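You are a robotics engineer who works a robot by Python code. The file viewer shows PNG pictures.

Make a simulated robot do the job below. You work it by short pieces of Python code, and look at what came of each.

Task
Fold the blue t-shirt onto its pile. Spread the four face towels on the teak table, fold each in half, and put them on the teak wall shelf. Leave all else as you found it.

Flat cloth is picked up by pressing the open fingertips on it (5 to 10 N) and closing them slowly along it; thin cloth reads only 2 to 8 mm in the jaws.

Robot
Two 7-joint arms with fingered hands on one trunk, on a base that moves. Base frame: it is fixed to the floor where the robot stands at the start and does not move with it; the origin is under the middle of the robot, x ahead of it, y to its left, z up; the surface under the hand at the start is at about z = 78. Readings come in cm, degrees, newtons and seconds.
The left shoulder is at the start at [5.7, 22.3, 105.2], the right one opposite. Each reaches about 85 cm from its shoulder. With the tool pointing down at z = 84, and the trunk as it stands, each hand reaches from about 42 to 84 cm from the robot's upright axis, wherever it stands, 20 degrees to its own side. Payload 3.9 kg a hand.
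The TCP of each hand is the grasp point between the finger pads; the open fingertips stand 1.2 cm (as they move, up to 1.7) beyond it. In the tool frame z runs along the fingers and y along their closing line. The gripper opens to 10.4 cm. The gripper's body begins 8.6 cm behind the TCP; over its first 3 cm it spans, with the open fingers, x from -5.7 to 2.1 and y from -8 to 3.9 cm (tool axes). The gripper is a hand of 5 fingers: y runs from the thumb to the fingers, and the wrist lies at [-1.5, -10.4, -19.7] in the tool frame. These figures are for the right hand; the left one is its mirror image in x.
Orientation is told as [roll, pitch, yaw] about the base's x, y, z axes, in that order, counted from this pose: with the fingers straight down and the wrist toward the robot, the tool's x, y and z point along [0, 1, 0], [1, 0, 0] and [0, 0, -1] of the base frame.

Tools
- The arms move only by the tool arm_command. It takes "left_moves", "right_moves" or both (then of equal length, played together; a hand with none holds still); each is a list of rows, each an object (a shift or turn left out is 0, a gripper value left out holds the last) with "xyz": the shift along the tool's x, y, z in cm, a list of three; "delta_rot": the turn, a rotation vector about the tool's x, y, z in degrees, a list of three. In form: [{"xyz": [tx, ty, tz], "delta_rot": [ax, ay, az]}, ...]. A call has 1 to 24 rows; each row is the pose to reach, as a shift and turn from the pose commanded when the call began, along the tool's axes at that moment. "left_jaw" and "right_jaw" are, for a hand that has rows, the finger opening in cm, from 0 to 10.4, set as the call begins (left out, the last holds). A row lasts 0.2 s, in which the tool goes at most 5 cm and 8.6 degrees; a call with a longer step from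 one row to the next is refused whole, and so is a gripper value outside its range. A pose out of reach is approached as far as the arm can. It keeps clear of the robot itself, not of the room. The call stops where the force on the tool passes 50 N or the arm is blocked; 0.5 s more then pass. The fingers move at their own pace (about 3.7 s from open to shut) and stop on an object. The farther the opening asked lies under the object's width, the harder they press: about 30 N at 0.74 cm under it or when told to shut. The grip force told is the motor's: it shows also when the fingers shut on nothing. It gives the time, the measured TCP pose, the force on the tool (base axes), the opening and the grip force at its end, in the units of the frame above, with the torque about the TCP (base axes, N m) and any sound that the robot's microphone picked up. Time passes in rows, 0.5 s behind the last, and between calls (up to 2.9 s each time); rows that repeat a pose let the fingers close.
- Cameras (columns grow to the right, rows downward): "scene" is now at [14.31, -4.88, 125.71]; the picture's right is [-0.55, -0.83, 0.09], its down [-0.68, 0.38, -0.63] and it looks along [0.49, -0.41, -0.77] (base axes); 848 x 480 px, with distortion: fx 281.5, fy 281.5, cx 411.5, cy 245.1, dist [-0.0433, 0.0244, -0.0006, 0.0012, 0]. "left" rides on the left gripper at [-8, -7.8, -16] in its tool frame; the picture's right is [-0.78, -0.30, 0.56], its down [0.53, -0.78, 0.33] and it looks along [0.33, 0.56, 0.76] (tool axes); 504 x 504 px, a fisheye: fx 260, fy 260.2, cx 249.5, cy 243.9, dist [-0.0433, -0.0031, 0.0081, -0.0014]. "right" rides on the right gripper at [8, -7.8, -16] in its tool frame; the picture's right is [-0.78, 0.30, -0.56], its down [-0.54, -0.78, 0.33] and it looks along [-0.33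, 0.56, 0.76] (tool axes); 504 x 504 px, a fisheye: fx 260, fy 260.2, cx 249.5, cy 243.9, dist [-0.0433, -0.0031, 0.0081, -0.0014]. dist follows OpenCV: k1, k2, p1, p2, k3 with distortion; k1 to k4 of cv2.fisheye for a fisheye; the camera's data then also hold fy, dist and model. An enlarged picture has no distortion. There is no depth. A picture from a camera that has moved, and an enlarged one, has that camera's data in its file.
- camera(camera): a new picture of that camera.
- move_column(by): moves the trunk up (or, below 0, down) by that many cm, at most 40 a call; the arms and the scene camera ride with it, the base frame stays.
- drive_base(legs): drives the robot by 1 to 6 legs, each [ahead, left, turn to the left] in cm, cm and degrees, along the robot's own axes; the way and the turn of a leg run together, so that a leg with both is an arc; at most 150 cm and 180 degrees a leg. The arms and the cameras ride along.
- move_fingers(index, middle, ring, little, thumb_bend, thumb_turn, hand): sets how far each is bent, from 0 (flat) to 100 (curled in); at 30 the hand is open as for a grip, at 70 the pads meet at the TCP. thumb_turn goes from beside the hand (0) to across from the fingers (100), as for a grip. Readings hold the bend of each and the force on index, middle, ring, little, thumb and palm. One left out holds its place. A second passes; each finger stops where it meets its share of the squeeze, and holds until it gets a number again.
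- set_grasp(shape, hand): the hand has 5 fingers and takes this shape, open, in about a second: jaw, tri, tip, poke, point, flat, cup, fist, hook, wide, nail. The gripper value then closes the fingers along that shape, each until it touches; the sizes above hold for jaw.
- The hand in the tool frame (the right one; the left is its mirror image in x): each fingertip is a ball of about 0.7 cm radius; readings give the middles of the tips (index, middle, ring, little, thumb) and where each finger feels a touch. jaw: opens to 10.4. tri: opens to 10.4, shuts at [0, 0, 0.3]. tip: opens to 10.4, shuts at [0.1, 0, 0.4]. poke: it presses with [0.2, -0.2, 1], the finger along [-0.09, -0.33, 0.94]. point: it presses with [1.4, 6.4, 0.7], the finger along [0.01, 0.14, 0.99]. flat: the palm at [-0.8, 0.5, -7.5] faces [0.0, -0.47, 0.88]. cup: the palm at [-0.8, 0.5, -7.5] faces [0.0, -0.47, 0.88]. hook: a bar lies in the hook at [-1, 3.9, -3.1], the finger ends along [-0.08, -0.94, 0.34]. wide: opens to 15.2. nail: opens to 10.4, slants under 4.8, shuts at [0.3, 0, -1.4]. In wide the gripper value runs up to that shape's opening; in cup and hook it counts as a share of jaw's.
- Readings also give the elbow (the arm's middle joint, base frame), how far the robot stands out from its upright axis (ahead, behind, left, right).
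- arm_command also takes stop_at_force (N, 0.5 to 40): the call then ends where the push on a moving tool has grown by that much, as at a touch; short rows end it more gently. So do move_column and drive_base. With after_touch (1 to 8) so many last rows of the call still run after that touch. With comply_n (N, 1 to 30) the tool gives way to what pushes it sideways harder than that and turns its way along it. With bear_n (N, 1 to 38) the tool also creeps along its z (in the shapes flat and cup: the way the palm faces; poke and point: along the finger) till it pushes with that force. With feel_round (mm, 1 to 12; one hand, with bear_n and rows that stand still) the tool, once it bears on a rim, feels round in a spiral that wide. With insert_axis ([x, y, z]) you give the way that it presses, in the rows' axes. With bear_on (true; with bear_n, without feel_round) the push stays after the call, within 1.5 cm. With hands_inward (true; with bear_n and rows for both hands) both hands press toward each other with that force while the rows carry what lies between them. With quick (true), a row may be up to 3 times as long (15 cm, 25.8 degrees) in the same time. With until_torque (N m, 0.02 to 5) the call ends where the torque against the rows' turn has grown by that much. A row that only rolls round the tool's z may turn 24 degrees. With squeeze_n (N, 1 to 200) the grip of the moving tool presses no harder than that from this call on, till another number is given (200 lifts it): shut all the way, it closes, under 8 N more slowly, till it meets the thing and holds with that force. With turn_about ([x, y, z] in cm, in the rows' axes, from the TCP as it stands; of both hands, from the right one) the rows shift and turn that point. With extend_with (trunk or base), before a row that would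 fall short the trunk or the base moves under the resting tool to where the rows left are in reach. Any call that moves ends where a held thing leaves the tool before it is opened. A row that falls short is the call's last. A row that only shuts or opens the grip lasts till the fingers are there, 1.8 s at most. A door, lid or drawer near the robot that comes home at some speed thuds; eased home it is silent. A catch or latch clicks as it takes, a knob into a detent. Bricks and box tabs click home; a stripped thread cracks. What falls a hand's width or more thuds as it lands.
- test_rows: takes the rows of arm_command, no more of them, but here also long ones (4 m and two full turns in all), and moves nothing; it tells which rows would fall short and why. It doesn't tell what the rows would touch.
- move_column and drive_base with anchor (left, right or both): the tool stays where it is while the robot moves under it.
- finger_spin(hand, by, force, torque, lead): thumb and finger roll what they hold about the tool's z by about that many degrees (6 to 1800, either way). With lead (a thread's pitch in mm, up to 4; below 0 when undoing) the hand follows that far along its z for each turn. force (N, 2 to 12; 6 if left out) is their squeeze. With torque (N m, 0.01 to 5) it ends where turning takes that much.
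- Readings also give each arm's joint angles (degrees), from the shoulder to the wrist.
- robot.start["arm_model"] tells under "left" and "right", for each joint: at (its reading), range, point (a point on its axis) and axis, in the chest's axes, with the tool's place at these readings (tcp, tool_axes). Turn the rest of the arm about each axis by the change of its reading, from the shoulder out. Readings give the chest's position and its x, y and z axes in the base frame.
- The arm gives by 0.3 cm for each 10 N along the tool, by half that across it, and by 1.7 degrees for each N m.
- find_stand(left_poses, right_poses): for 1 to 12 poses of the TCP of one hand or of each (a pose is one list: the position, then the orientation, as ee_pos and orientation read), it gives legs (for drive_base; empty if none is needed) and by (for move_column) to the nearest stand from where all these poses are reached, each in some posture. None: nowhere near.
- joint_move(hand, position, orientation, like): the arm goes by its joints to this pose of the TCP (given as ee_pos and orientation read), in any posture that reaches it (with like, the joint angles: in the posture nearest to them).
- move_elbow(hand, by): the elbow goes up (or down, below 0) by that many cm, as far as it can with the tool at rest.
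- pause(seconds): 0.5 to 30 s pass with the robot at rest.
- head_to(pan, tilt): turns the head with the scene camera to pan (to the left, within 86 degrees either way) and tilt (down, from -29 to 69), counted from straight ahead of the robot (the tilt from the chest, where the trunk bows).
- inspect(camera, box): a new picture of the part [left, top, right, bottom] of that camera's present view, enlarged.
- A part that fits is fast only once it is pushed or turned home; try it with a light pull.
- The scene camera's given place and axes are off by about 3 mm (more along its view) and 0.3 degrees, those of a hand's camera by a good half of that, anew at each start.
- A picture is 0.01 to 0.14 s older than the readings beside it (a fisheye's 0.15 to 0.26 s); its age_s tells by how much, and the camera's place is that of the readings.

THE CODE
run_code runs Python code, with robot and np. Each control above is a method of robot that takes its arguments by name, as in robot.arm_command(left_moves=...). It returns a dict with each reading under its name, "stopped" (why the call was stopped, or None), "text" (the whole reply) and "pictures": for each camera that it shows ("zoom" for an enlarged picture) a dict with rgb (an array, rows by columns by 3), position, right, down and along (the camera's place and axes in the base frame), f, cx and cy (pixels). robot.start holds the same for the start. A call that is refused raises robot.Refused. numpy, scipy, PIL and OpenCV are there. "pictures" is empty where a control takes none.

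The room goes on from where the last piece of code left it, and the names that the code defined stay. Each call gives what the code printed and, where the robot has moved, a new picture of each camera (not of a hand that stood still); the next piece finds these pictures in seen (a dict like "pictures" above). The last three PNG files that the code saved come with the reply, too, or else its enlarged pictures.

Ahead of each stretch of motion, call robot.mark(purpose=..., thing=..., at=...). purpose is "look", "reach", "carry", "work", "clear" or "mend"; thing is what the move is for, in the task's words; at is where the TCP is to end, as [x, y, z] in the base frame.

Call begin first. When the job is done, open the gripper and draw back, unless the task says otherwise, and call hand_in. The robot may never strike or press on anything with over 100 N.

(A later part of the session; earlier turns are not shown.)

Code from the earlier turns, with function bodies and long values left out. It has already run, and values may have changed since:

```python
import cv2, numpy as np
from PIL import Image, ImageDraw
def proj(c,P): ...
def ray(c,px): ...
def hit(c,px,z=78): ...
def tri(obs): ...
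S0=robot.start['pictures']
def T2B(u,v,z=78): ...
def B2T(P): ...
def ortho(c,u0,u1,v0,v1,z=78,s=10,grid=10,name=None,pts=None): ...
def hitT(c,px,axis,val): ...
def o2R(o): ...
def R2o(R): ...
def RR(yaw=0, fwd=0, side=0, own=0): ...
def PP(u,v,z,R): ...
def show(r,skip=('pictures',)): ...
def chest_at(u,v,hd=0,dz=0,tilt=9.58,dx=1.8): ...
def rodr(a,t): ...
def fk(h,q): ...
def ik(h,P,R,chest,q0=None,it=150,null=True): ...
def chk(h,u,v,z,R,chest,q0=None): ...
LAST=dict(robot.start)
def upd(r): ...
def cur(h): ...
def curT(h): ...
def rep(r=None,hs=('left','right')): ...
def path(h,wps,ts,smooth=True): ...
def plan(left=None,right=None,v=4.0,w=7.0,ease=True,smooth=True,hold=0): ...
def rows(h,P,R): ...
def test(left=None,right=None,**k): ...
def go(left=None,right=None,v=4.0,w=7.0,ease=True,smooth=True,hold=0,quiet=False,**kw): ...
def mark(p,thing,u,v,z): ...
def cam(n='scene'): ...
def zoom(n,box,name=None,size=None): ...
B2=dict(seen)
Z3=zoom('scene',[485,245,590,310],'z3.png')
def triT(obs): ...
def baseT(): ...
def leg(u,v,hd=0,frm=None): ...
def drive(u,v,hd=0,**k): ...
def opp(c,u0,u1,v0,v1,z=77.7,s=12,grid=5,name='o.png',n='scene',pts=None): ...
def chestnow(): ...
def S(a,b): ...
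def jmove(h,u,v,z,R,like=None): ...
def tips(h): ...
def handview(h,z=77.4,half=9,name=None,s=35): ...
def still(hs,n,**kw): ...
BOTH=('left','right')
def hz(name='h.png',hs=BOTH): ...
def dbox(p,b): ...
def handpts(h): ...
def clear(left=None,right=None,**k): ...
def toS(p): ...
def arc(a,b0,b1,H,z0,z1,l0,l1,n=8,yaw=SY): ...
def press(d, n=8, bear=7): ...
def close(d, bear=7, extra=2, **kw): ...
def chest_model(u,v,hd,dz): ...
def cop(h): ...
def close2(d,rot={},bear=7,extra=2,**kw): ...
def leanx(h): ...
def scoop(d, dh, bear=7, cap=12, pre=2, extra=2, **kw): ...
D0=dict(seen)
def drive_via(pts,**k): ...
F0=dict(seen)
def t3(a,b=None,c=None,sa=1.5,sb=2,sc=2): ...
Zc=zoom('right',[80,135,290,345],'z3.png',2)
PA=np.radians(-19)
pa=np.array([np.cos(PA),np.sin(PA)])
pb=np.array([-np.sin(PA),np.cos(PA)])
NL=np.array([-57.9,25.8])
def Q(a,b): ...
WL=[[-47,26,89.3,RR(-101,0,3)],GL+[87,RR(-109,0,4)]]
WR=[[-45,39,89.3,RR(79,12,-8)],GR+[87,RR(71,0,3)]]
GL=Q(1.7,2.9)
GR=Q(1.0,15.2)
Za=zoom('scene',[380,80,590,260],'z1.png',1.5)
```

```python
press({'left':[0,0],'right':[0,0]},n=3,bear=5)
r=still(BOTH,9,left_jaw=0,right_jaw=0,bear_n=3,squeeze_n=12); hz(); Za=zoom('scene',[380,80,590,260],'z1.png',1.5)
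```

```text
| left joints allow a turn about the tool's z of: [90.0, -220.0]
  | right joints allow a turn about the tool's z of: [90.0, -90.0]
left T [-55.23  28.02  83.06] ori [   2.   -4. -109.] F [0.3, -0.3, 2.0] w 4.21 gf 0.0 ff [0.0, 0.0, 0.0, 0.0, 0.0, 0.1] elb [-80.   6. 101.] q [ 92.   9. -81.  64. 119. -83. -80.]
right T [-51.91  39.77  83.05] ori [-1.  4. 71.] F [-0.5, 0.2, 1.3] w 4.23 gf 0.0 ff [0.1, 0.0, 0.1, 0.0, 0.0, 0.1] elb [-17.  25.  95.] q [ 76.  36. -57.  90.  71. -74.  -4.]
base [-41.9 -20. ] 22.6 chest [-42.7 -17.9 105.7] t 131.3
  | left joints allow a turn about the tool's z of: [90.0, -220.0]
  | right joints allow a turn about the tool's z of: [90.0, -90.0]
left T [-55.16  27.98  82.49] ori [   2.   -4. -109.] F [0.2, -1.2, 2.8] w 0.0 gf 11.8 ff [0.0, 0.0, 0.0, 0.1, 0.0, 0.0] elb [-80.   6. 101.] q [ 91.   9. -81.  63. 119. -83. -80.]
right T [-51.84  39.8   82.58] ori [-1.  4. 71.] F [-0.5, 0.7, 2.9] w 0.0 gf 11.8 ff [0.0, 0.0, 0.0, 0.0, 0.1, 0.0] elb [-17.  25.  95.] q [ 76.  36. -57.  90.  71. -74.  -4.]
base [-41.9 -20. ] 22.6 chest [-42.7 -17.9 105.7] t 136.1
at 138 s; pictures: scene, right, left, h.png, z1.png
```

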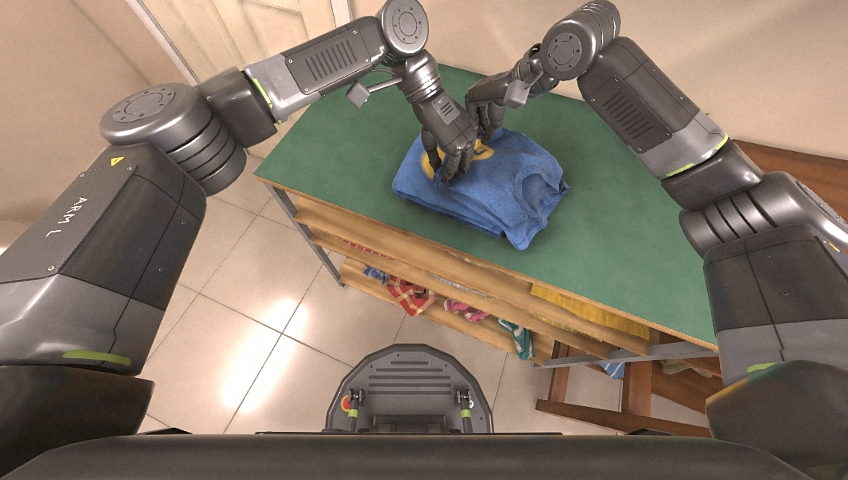

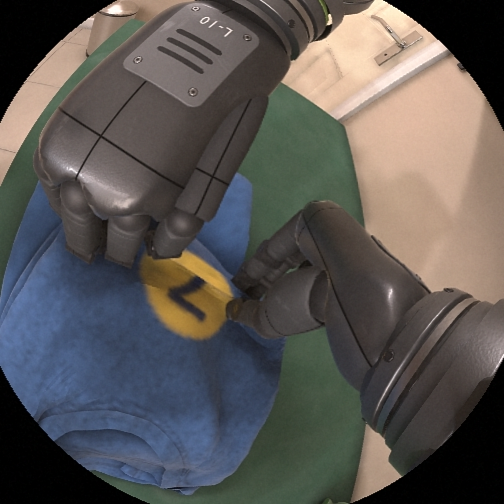

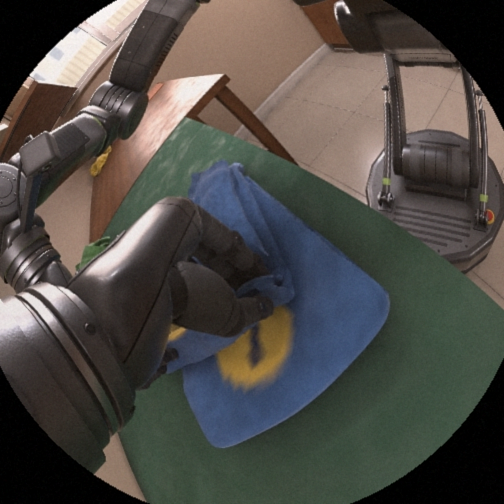

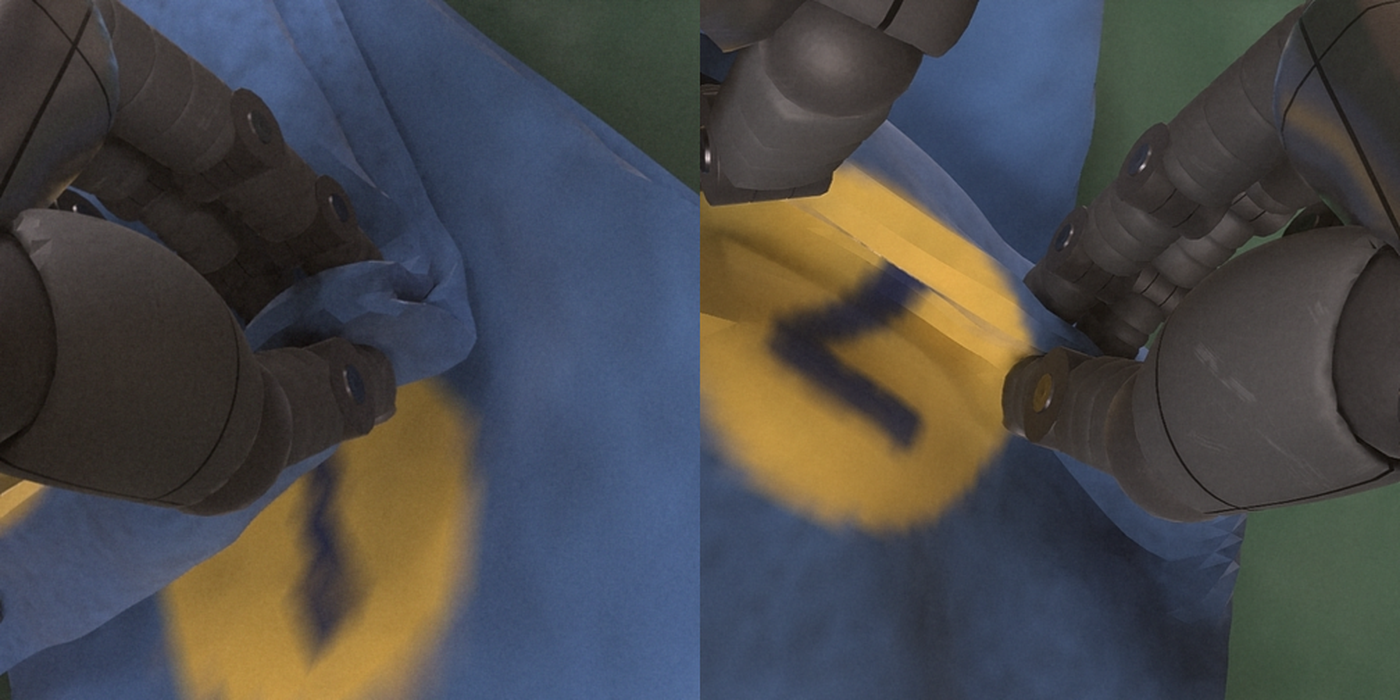

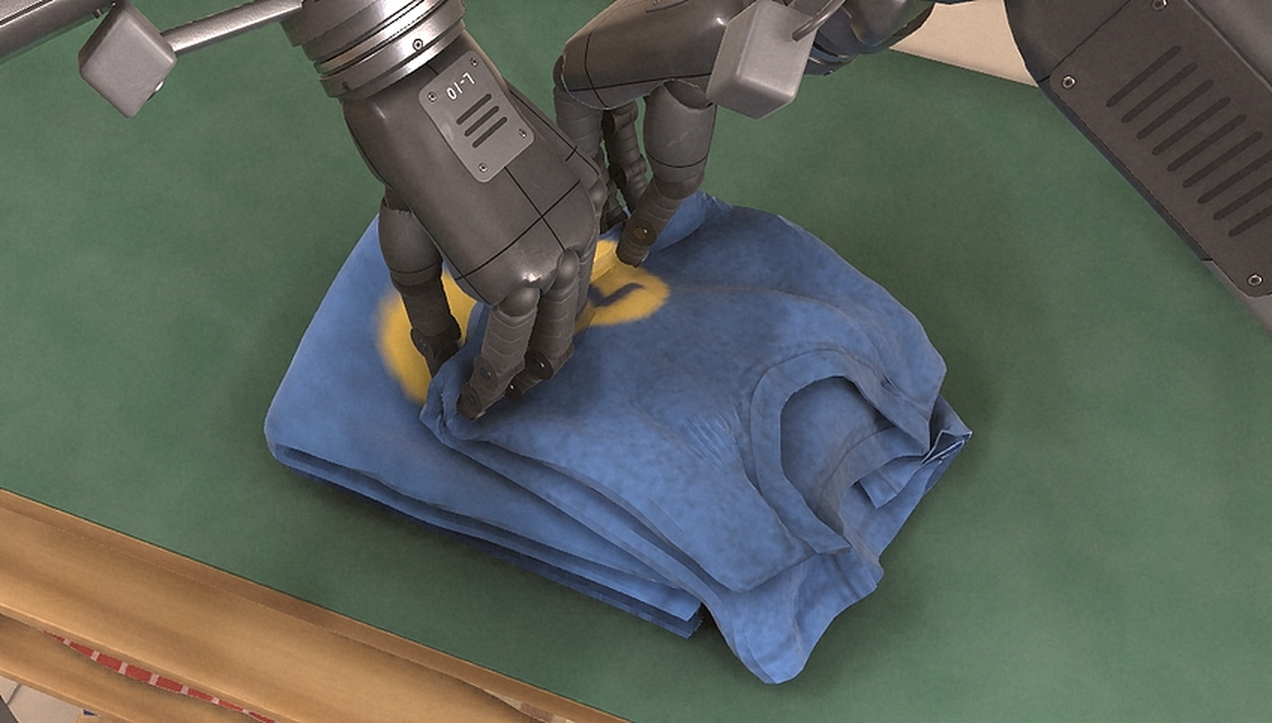

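```python
pl=curT('left')[:2]; pr=curT('right')[:2]; c0=np.array([-44.6,31.3]); c1=np.array([-51.6,31.0]); DA=19
def rig(p,t,c0,c1,da):
    a=np.radians(da*t); M=np.array([[np.cos(a),-np.sin(a)],[np.sin(a),np.cos(a)]]); return list(map(float,c0+(c1-c0)*t+M@(p-c0)))
WL=[rig(pl,t,c0,c1,DA)+[z,RR(-109+DA*t,0,4)] for t,z in((0.03,83.4),(0.5,83.9),(1,83.5))]
WR=[rig(pr,t,c0,c1,DA)+[z,RR(71+DA*t,0,4)] for t,z in((0.03,83.5),(0.5,83.9),(1,83.5))]
print(WL[-1][:3],WR[-1][:3])
mark('mend','blue t-shirt',*WL[-1][:3])
if test(WL,WR,v=1.2):
    r=go(WL,WR,v=1.2); zc=opp(cam(),-75,-25,10,50,z=82.5,s=22); Za=zoom('scene',[360,80,570,260],'z1.png',1.5)
```

```text
[-60.50304712761844, 24.42562660852918, 83.5] [-61.21339752512469, 36.677185787375066, 83.5]
N 11 ['every row is in reach']
  | left joints allow a turn about the tool's z of: [80.0, -210.0]
  | right joints allow a turn about the tool's z of: [90.0, -60.0]
left T [-60.59  24.4   83.46] ori [ -0.  -4. -90.] F [0.4, -1.3, 1.0] w 0.0 gf 12.4 ff [0.0, 0.0, 0.1, 0.0, 0.0, 0.0] elb [-88.  -0. 101.] q [ 91.  26. -82.  84. 116. -71. -59.]
right T [-61.25  36.66  83.53] ori [-0.  4. 90.] F [-0.1, -0.7, 0.9] w 0.0 gf 12.1 ff [0.0, 0.0, 0.0, 0.1, 0.0, 0.0] elb [-26.  25.  96.] q [ 80.  21. -59.  76.  77. -77. -21.]
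base [-41.9 -20. ] 22.6 chest [-42.8 -17.9 105.7] t 142.2
at 143 s; pictures: scene, right, left, o.png, z1.png
```

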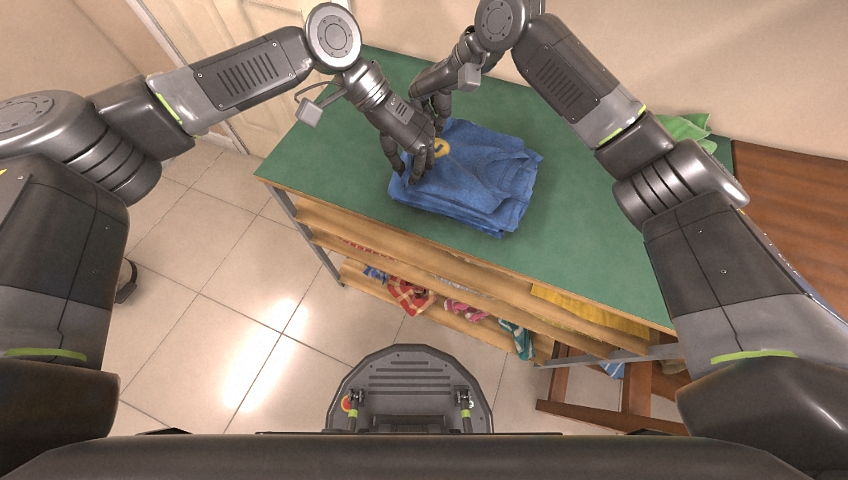

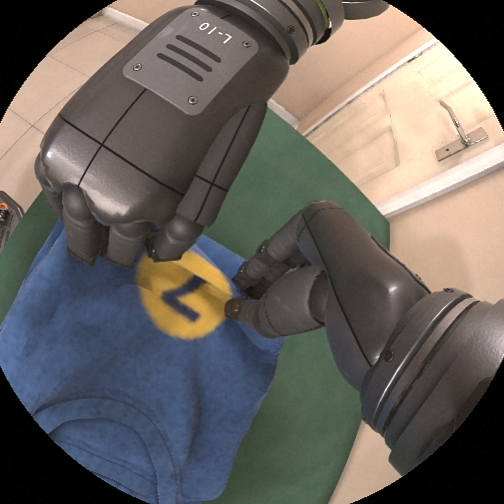

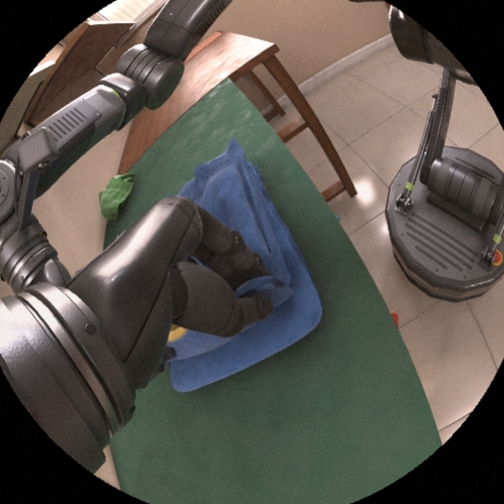

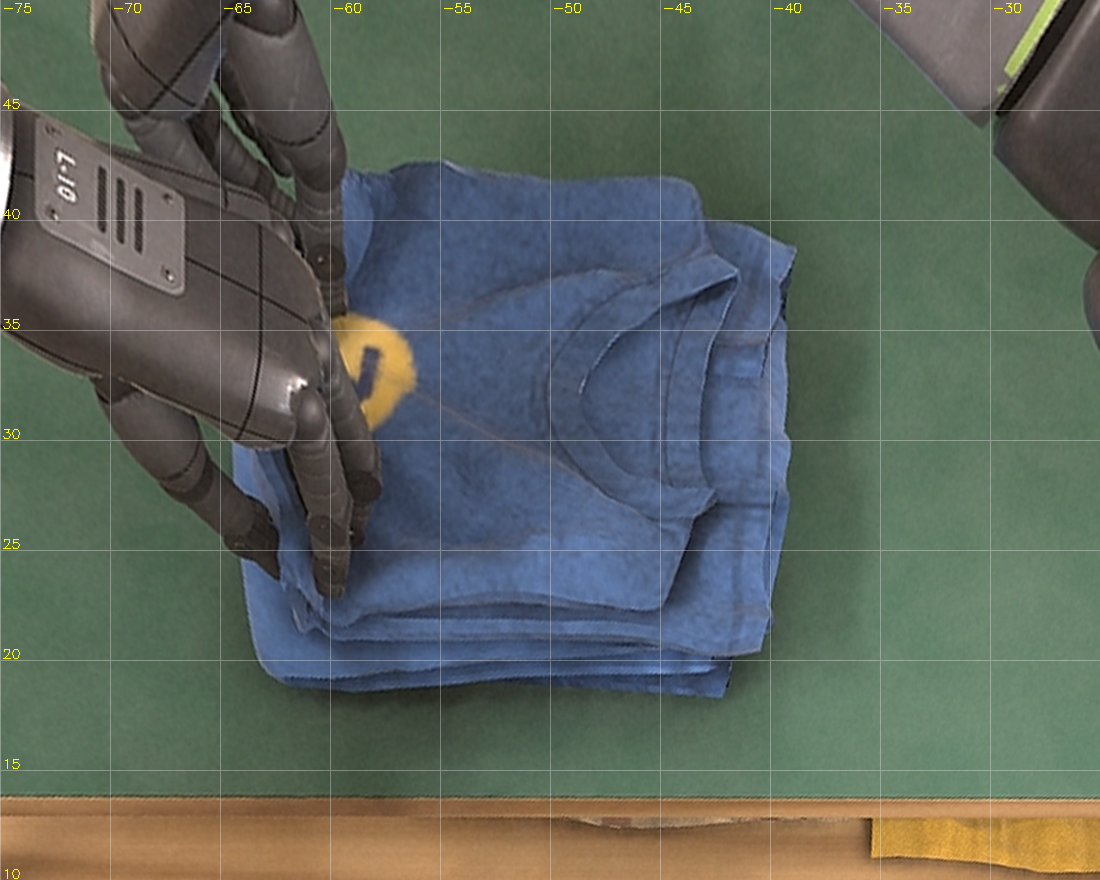

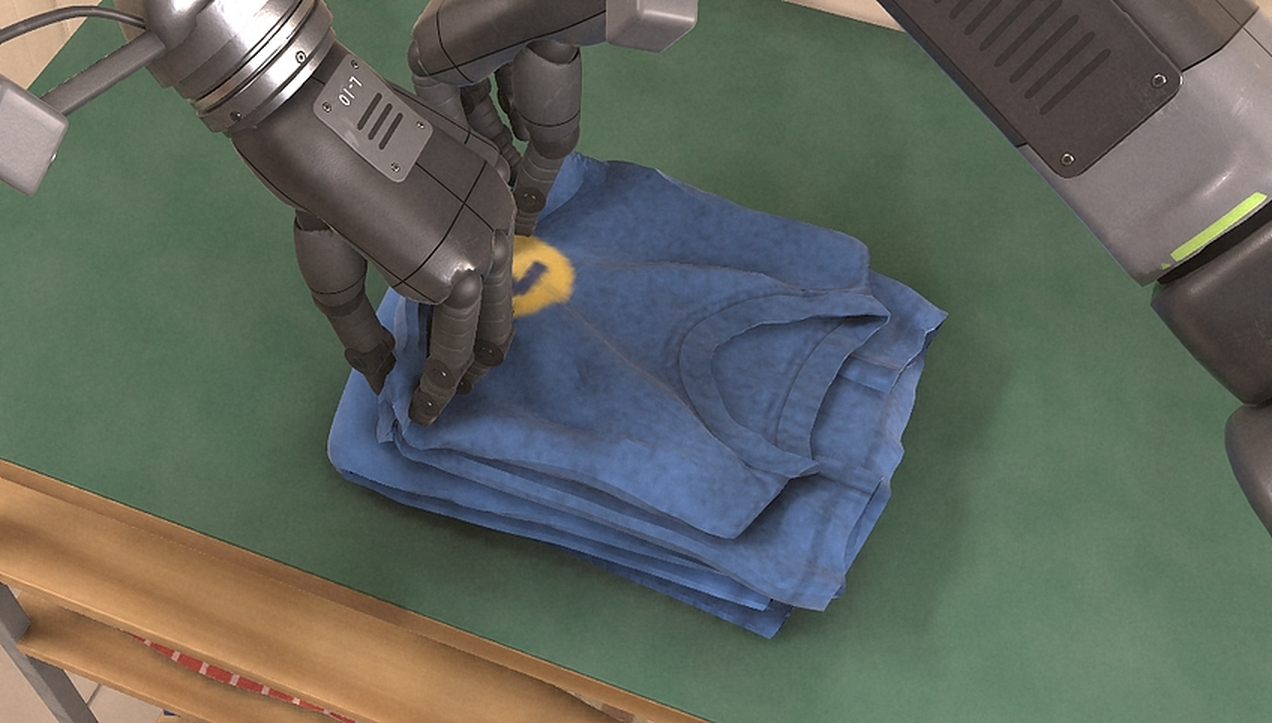

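```python
pl=curT('left'); pr=curT('right')
mark('clear','blue t-shirt',pl[0],pl[1],89)
WL=[[pl[0]+0.5,pl[1],83.3,RR(-90,0,1)]]; WR=[[pr[0]+0.5,pr[1],83.3,RR(90,0,1)]]
r=go(WL,WR,v=0.06,ease=False,left_jaw=5.0,right_jaw=5.0,squeeze_n=200,quiet=True)
WL=[[pl[0]+0.6,pl[1],89,RR(-90,0,1)]]; WR=[[pr[0]+0.6,pr[1],89,RR(90,12,-8)]]
r=go(WL,WR,v=2); zc=opp(cam(),-75,-25,10,50,z=82.5,s=22); Za=zoom('scene',[360,80,570,260],'z1.png',1.5)
```

```text
| left joints allow a turn about the tool's z of: [90.0, -200.0]
  | right joints allow a turn about the tool's z of: [100.0, -140.0]
left T [-59.96  24.38  89.01] ori [ -0.  -1. -90.] F [0.0, 0.0, 0.7] w 5.01 gf 0.1 ff [0.1, 0.1, 0.0, 0.0, 0.0, 0.0] elb [-87.   1. 105.] q [ 98.  24. -81.  85. 118. -75. -54.]
right T [-60.72  36.64  89.  ] ori [-12.  -8.  90.] F [0.0, -0.1, -0.1] w 5.06 gf 0.1 ff [0.0, 0.0, 0.0, 0.1, 0.0, 0.0] elb [-21.  25.  96.] q [ 79.  29. -55.  93.  72. -67. -17.]
base [-41.9 -20. ] 22.6 chest [-42.8 -17.8 105.6] t 146.7
at 147 s; pictures: scene, right, left, o.png, z1.png
```

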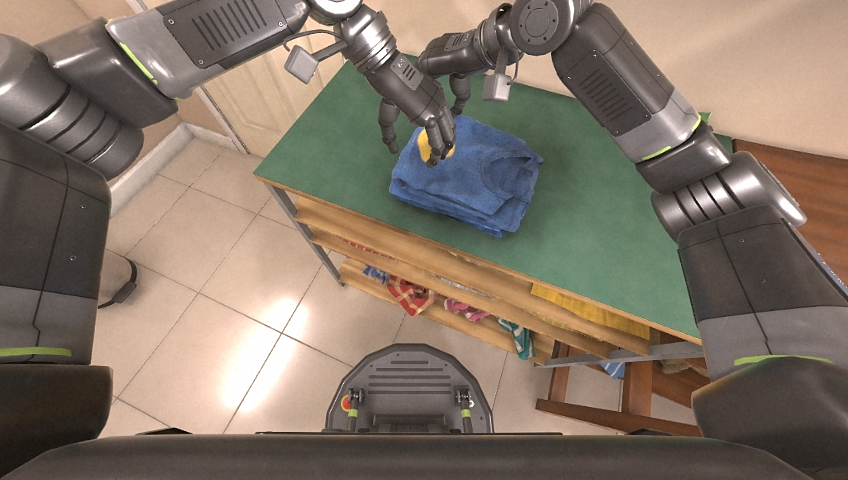

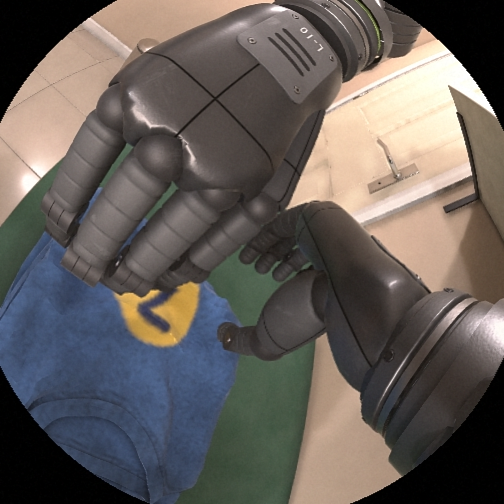

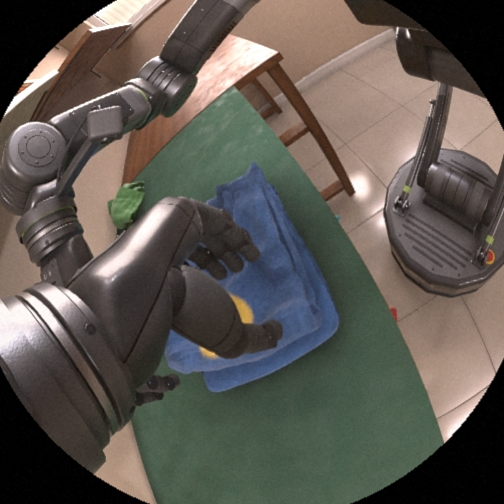

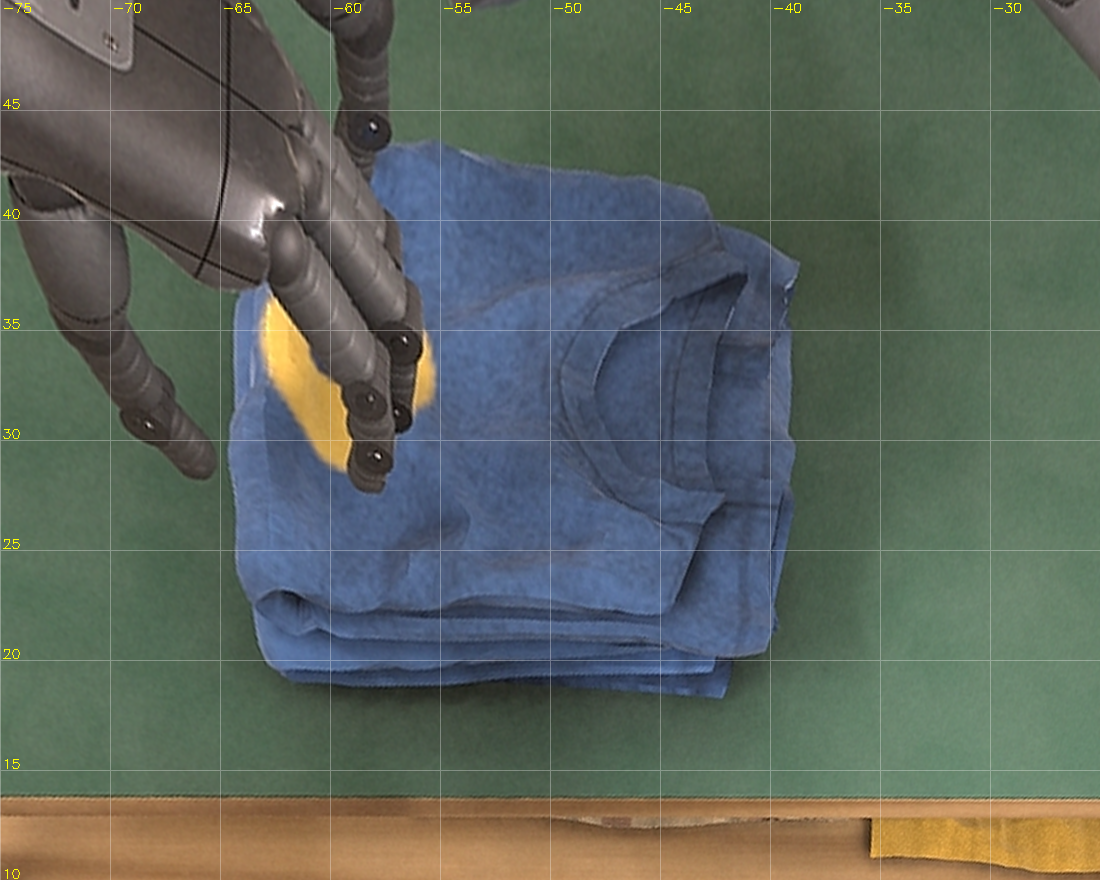

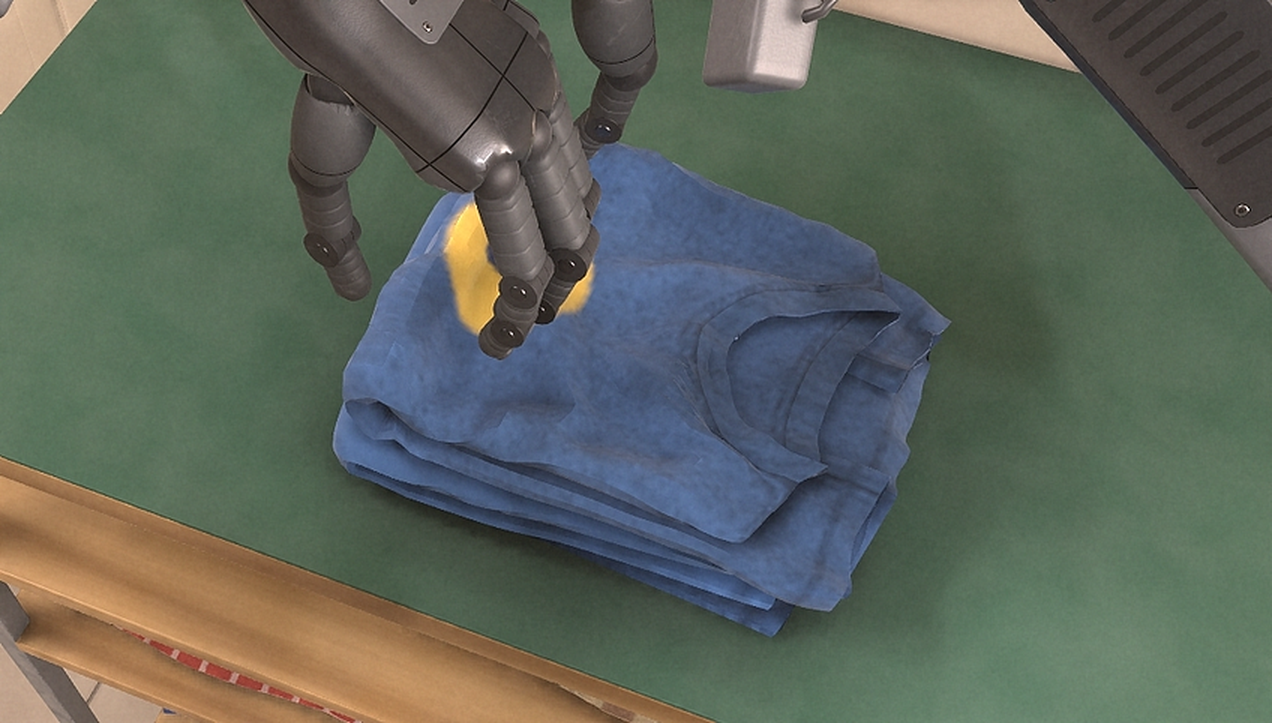

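```python
Zb=zoom('left',[150,230,360,410],'z2.png',2); Zc=zoom('right',[60,250,270,460],'z3.png',2)
```

```text
at 147 s; pictures: z2.png, z3.png
```

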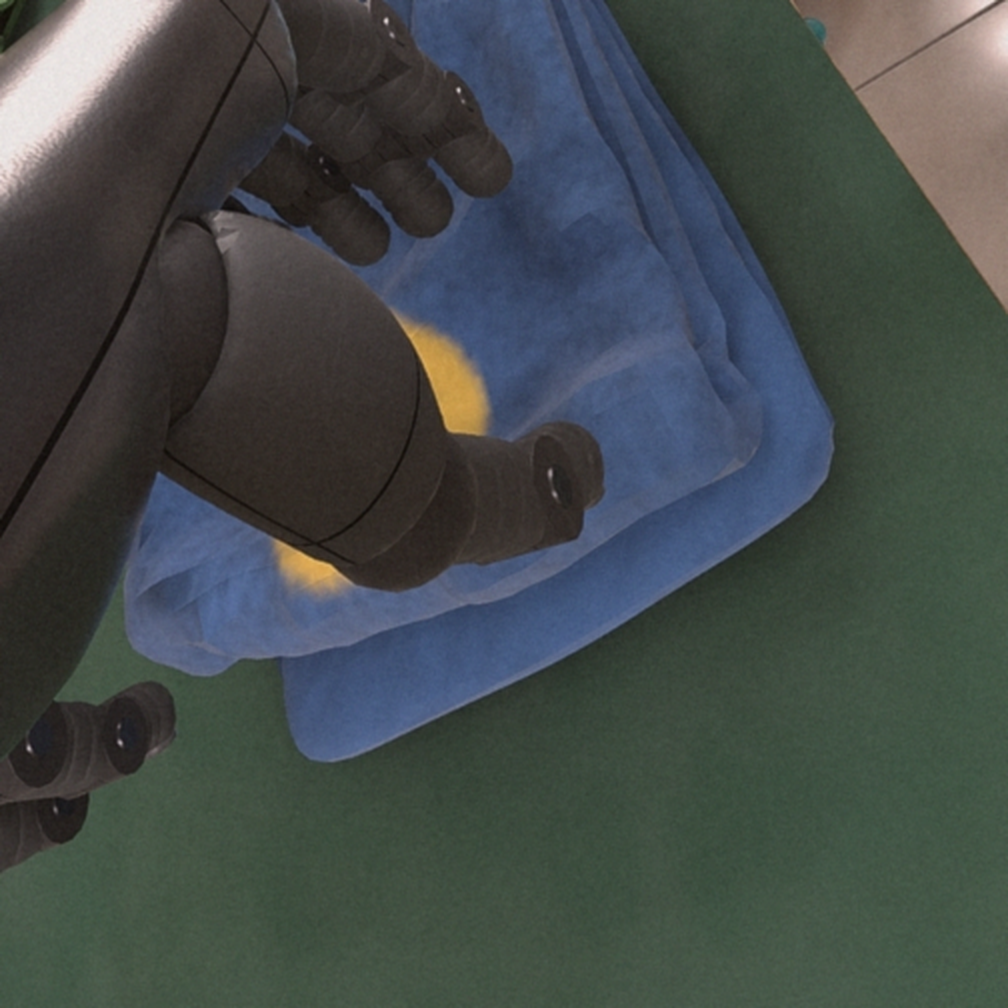

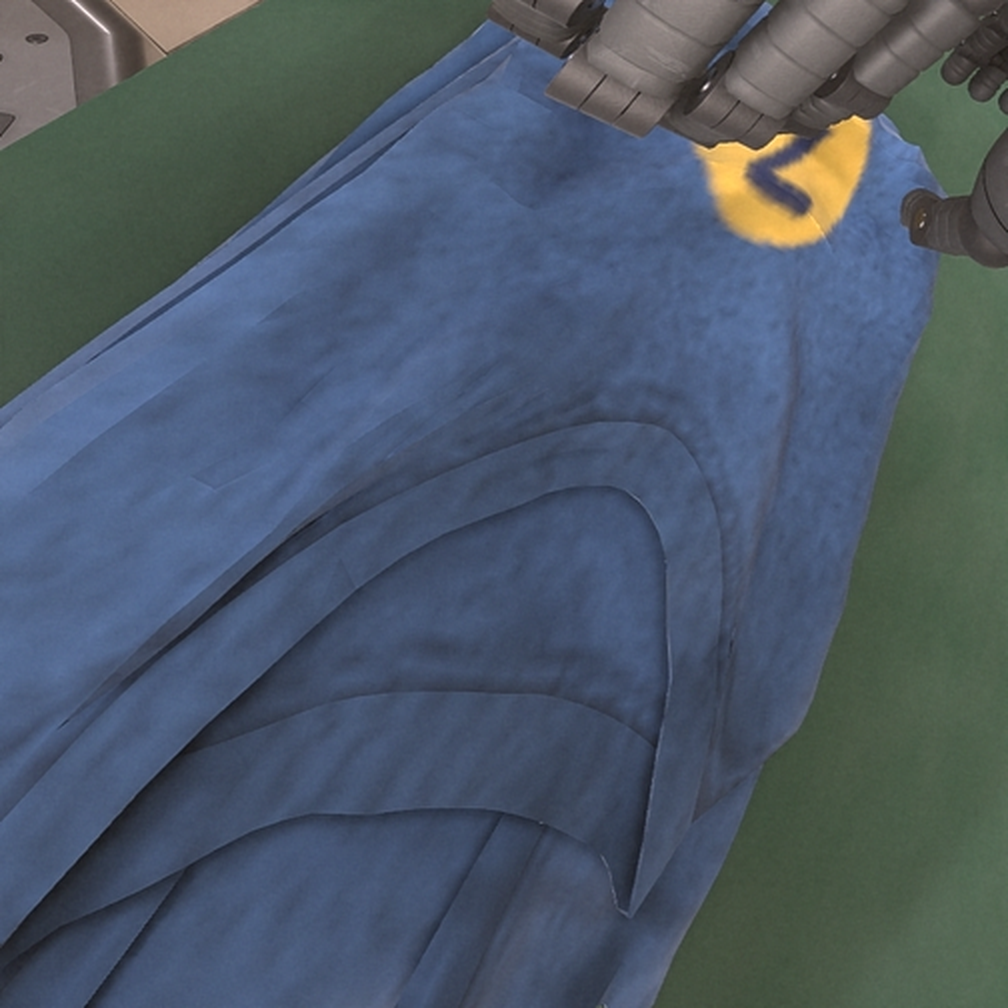

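```python
print('NL',t3((347,400),(752,455)),'collar far',t3((899,313),None,(628,915)),'collar bottom',t3((728,365),None,(600,487)))
def crop(c,P,half=12,size=500):
    # pinhole re-projection of a stored picture, looking at point P (table coords), upright
    P=T2B(*P); a=P-c['position']; d=np.linalg.norm(a); a=a/d; r=np.cross(a,[0,0,1.]); r/=np.linalg.norm(r); dn=np.cross(a,r); f=size/2*d/half
    x,y=np.meshgrid(np.arange(size)-size/2,np.arange(size)-size/2)
    pts=c['position']+(a+x[...,None]/f*r+y[...,None]/f*dn)*50
    px=proj(c,pts).astype(np.float32); im=cv2.remap(c['rgb'],px[...,0],px[...,1],cv2.INTER_CUBIC)
    return dict(rgb=im,position=c['position'],right=r,down=dn,along=a,f=f,cx=size/2,cy=size/2)
def look(n,P,half=12,size=600):
    c=cam(n); H,W=c['rgb'].shape[:2]; Pb=T2B(*P); a=Pb-c['position']; a/=np.linalg.norm(a); r=np.cross(a,[0,0,1.]); r/=np.linalg.norm(r); dn=np.cross(a,r)
    px=proj(c,np.array([Pb+half*(i*r+j*dn) for i in(-1,0,1) for j in(-1,0,1)])); px=px[px[:,0]>-5000]
    if len(px)<3: return crop(c,P,half,size)
    b=[max(0,px[:,0].min()-2),max(0,px[:,1].min()-2),min(W,px[:,0].max()+2),min(H,px[:,1].max()+2)]
    if b[2]-b[0]<10 or b[3]-b[1]<10: return crop(c,P,half,size)
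    if n!='scene' and (b[2]-b[0]>300 or b[3]-b[1]>300 or np.hypot((b[0]+b[2])/2-250,(b[1]+b[3])/2-244)>190 and b[2]-b[0]>130): return crop(c,P,half,size)
    return crop(zoom(n,b),P,half,size)
def sheet(cs,name='v.png',cols=3,gain=1.0,pts=None):
    ims=[]
    for i,c in enumerate(cs):
        im=np.clip(c['rgb']*gain,0,255).astype(np.uint8).copy(); n=im.shape[0]
        for k in range(0,n,100):
            cv2.line(im,(k,0),(k,6),(255,255,255),1); cv2.line(im,(0,k),(6,k),(255,255,255),1); cv2.putText(im,str(k),(k+2,16),0,0.4,(255,255,0),1); cv2.putText(im,str(k),(8,k+4),0,0.4,(255,255,0),1)
        cv2.putText(im,'#%d %s'%(i,B2T(c['position']).round(0)),(20,n-10),0,0.5,(255,255,255),1)
        if pts is not None:
            for j,p in enumerate(pts):
                q=proj(c,T2B(*p)); cv2.circle(im,(int(round(q[0])),int(round(q[1]))),4,(255,0,0),1); cv2.putText(im,str(j),(int(q[0])+5,int(q[1])-5),0,0.4,(255,0,0),1)
        ims.append(im)
    while len(ims)%cols and len(ims)>cols: ims.append(np.zeros_like(ims[0]))
    Image.fromarray(np.vstack([np.hstack(ims[i:i+cols]) for i in range(0,len(ims),cols)])).save(name)
Pg=(-15,58,81)
V=[crop(Z3,Pg,13,550),crop(D0['scene'],Pg,13,550),crop(S0['left'],Pg,13,550),crop(F0['left'],Pg,13,550),look('left',Pg,13,550),crop(B2['right'],Pg,13,550)]
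sheet(V,gain=1.2)
```

```text
NL (array([-63.3,  22.5,  82.8]), array([0.9, 1.5])) collar far (array([-40.8,  38.3,  82.1]), array([3.8, 7.5])) collar bottom (array([-47.7,  33.4,  80.3]), array([1. , 1.6]))
at 147 s; pictures: v.png
```

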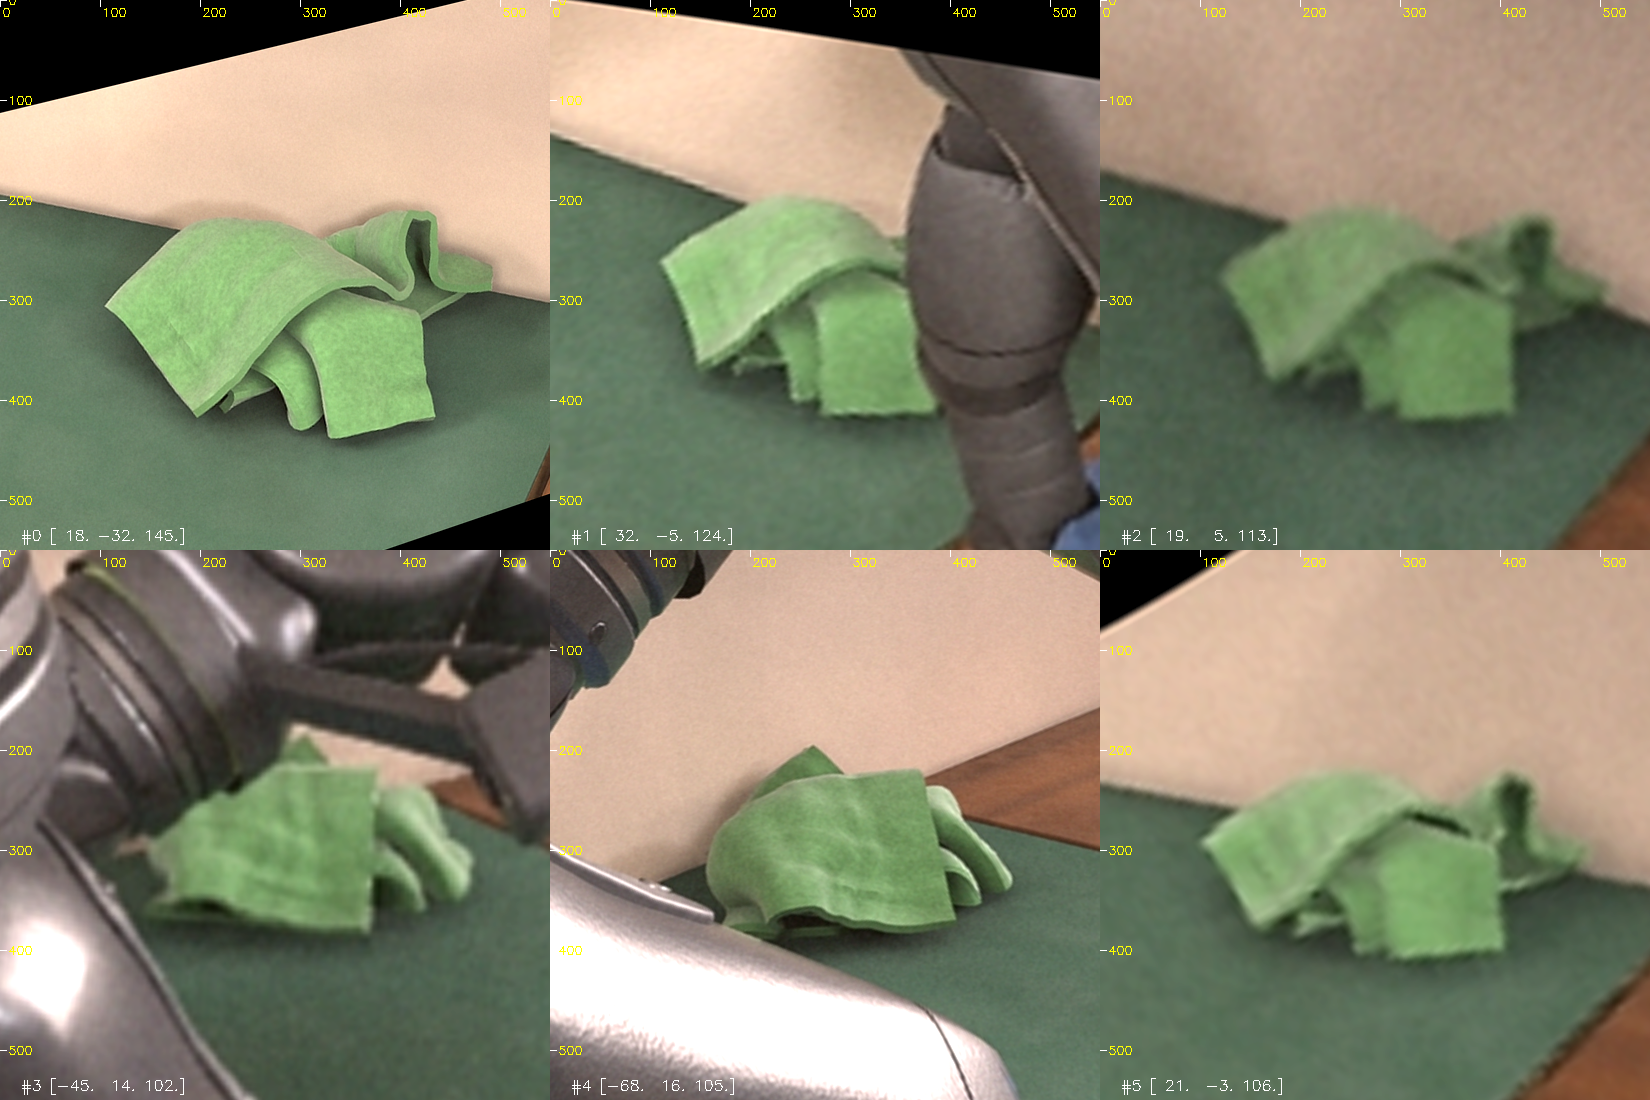

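```python
def tv(**k): return triT([(V[int(n[1:])],p) for n,p in k.items()])
print('C1',tv(v0=(197,413),v1=(149,366),v2=(176,378),v4=(404,372),v5=(158,376),v3=(370,380)))
print('leftpt',tv(v0=(106,305),v1=(111,260),v2=(120,275),v4=(225,362),v5=(102,293)))
print('top of edge',tv(v0=(345,287),v4=(372,222),v2=(305,263)))
print('C2',tv(v0=(492,278),v2=(500,298),v5=(482,305)))
print('peak',tv(v0=(422,212),v4=(263,196),v2=(430,218),v5=(415,223)))
print('front right',tv(v0=(435,417),v2=(413,412),v5=(402,398),v4=(462,335)))
```

```text
C1 (array([-15.8,  50. ,  78.8]), array([ 9.8, 14.4, 15.5,  8.7,  9.3,  6.3]))
leftpt (array([-22.5,  54.9,  80. ]), array([ 8.7, 13.1, 11. ,  4. ,  9. ]))
top of edge (array([-11.1,  55.1,  83.4]), array([13.3,  3.9, 14.2]))
C2 (array([-5.9, 63. , 79.8]), array([ 4.6,  8.6, 12. ]))
peak (array([-9.7, 63. , 83. ]), array([7.9, 4.5, 8.2, 9. ]))
front right (array([-5.9, 53.8, 77.7]), array([ 5.5, 22.9, 13.7, 31.5]))
at 147 s; pictures: none, as the robot has not moved
```

```python
WL=[[-62,18,93,RR(-50,5,0)],[-67,14,94,RR(5,10,0)]]; WR=[[-38,41,89.5,RR(50,20,-4)],[-15.5,48.5,85.5,RR(3,22,0)]]
clear(WL,WR)
mark('reach','green face towel',-15.5,51,80)
if test(WL,WR):
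    r=go(WL,WR,left_jaw=5,right_jaw=3.5)
    Pg=(-16,53,80); V=[look('right',Pg,9,550),look('scene',Pg,9,550),look('scene',(-51,31,82),17,550)]; sheet(V,gain=1.2,pts=[(-15.8,50,78.8),(-22.5,54.9,80)])
```

```text
left {}
right {'white': (np.float64(4.2), 'wrist')}
N 16 ['every row is in reach']
  | left joints allow a turn about the tool's z of: [240.0, -90.0]
  | right joints allow a turn about the tool's z of: [130.0, -20.0]
left T [-66.94  13.92  93.96] ori [ -1. -10.   5.] F [-0.1, 0.1, 0.1] w 5.01 gf 0.1 ff [0.0, 0.0, 0.0, 0.0, 0.0, 0.1] elb [-95. -12. 110.] q [114.  50. -87. 143.  60. -80.  80.]
right T [-15.42  48.5   85.61] ori [ -1. -22.   3.] F [0.0, -0.2, 0.1] w 3.38 gf 0.2 ff [0.0, 0.0, 0.1, 0.0, 0.0, 0.0] elb [  6.   8. 105.] q [ 41.  90. -41. 111.  32. -45.  68.]
base [-41.9 -20. ] 22.6 chest [-42.6 -18.  105.6] t 151.0
at 151 s; pictures: scene, right, left, v.png
```

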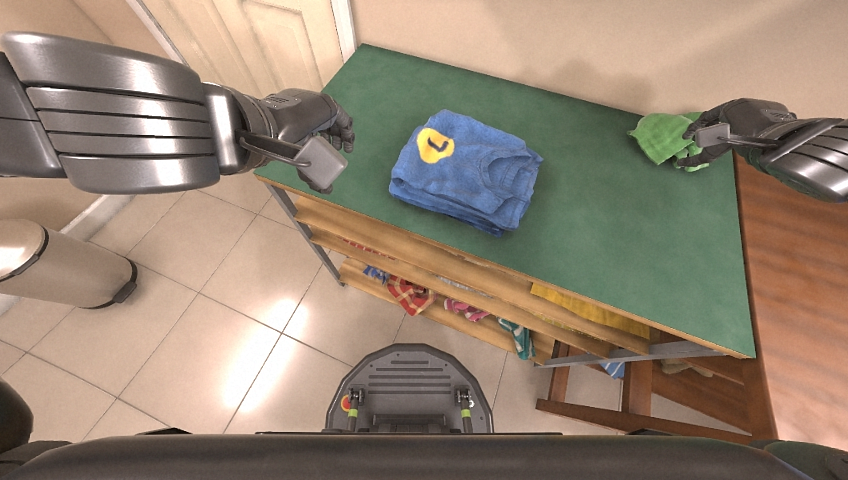

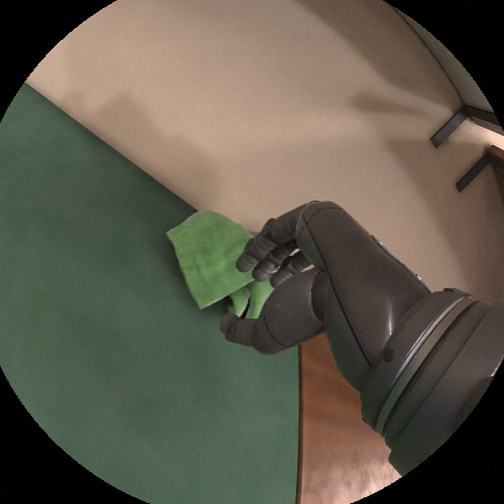

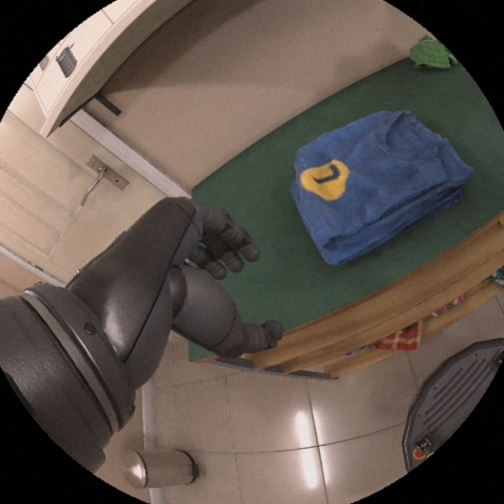

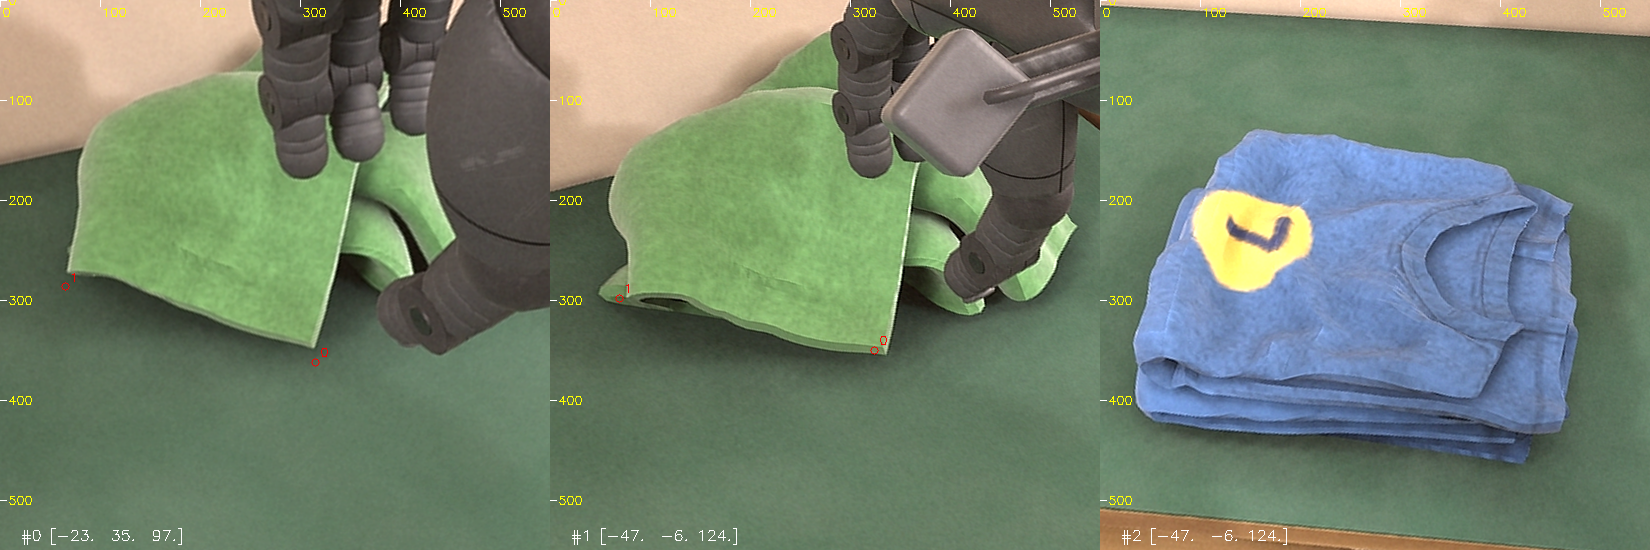

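```python
Vold=[crop(Z3,(-15,58,81),13,550)]
print(triT([(V[0],(315,346)),(V[1],(335,350)),(Vold[0],(197,413))]))
print(triT([(V[0],(68,270)),(V[1],(80,297)),(Vold[0],(106,305))]))
for z in (78.4,78.8,79.4): print(B2T(hit(V[0],(315,346),z)).round(1))
print(tips('right').round(1))
```

```text
(array([-15.6,  50. ,  78.8]), array([16.1,  6. ,  9.2]))
(array([-22.3,  54.8,  80.1]), array([15.1,  3.5,  8.3]))
[-15.4  51.   78.4]
[-15.5  50.6  78.8]
[-15.8  50.1  79.4]
[[-16.2  51.   86.1]
 [-14.5  51.   86.2]
 [-13.   50.9  86.6]
 [-11.2  50.8  87.9]
 [-15.3  46.2  84.3]]
at 151 s; pictures: none, as the robot has not moved
```

```python
def tcp_for(h,tip,P,R):
    t=np.array(LAST[h+'_fingertips']); q=t[4] if tip=='thumb' else (t[0]+t[1])/2
    return [float(x) for x in B2T(T2B(*P)-R@q)]
def close3(d,bear=5,extra=2,**kw):
    # travel along the tool's own y (closing line), so one side stays where it is
    return close2(d,{},bear,extra,**kw)
Rg=RR(8,16,8); G=tcp_for('right','thumb',(-15.5,49.4,79.5),Rg); print(G)
mark('reach','green face towel',*G)
r=go(None,[G+[Rg]],v=1.6)
press({'right':[0,0]},n=6,bear=5); cop('right'); print(tips('right').round(2))
V=[look('right',(-16,52,79.5),6,550),look('scene',(-16,52,79.5),6,550)]; sheet(V,gain=1.2)
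```

```text
[-15.976343155659567, 51.83159972765557, 80.46281875891657]
  | right joints allow a turn about the tool's z of: [150.0, -170.0]
right T [-15.98  51.77  80.47] ori [-11. -14.  11.] F [-0.3, -0.2, 0.7] w 3.38 gf 0.1 ff [0.0, 0.0, 0.0, 0.0, 0.0, 0.0] elb [ 3. 12. 99.] q [ 47.  76. -42.  99.  37. -52.  43.]
base [-41.9 -20. ] 22.6 chest [-42.7 -18.  105.6] t 152.4
  | right joints allow a turn about the tool's z of: [160.0, -170.0]
right T [-15.97  51.91  80.02] ori [-11. -14.  11.] F [-1.1, 0.3, 4.1] w 3.36 gf 0.1 ff [0.1, 0.0, 0.1, 0.1, 2.7, 0.0] elb [ 3. 12. 98.] q [ 46.  76. -42.  98.  37. -51.  44.]
base [-41.9 -20. ] 22.6 chest [-42.7 -18.1 105.6] t 153.8
right Ftool [-0.7 -0.1 -4.2] Mtool [ 0.054  0.032 -0.023] cop y -1.3 x 0.8
[[-16.92  54.2   80.16]
 [-15.34  54.56  80.42]
 [-13.9   54.63  81.12]
 [-12.4   54.78  82.63]
 [-15.49  49.47  79.07]]
at 154 s; pictures: scene, right, v.png
```

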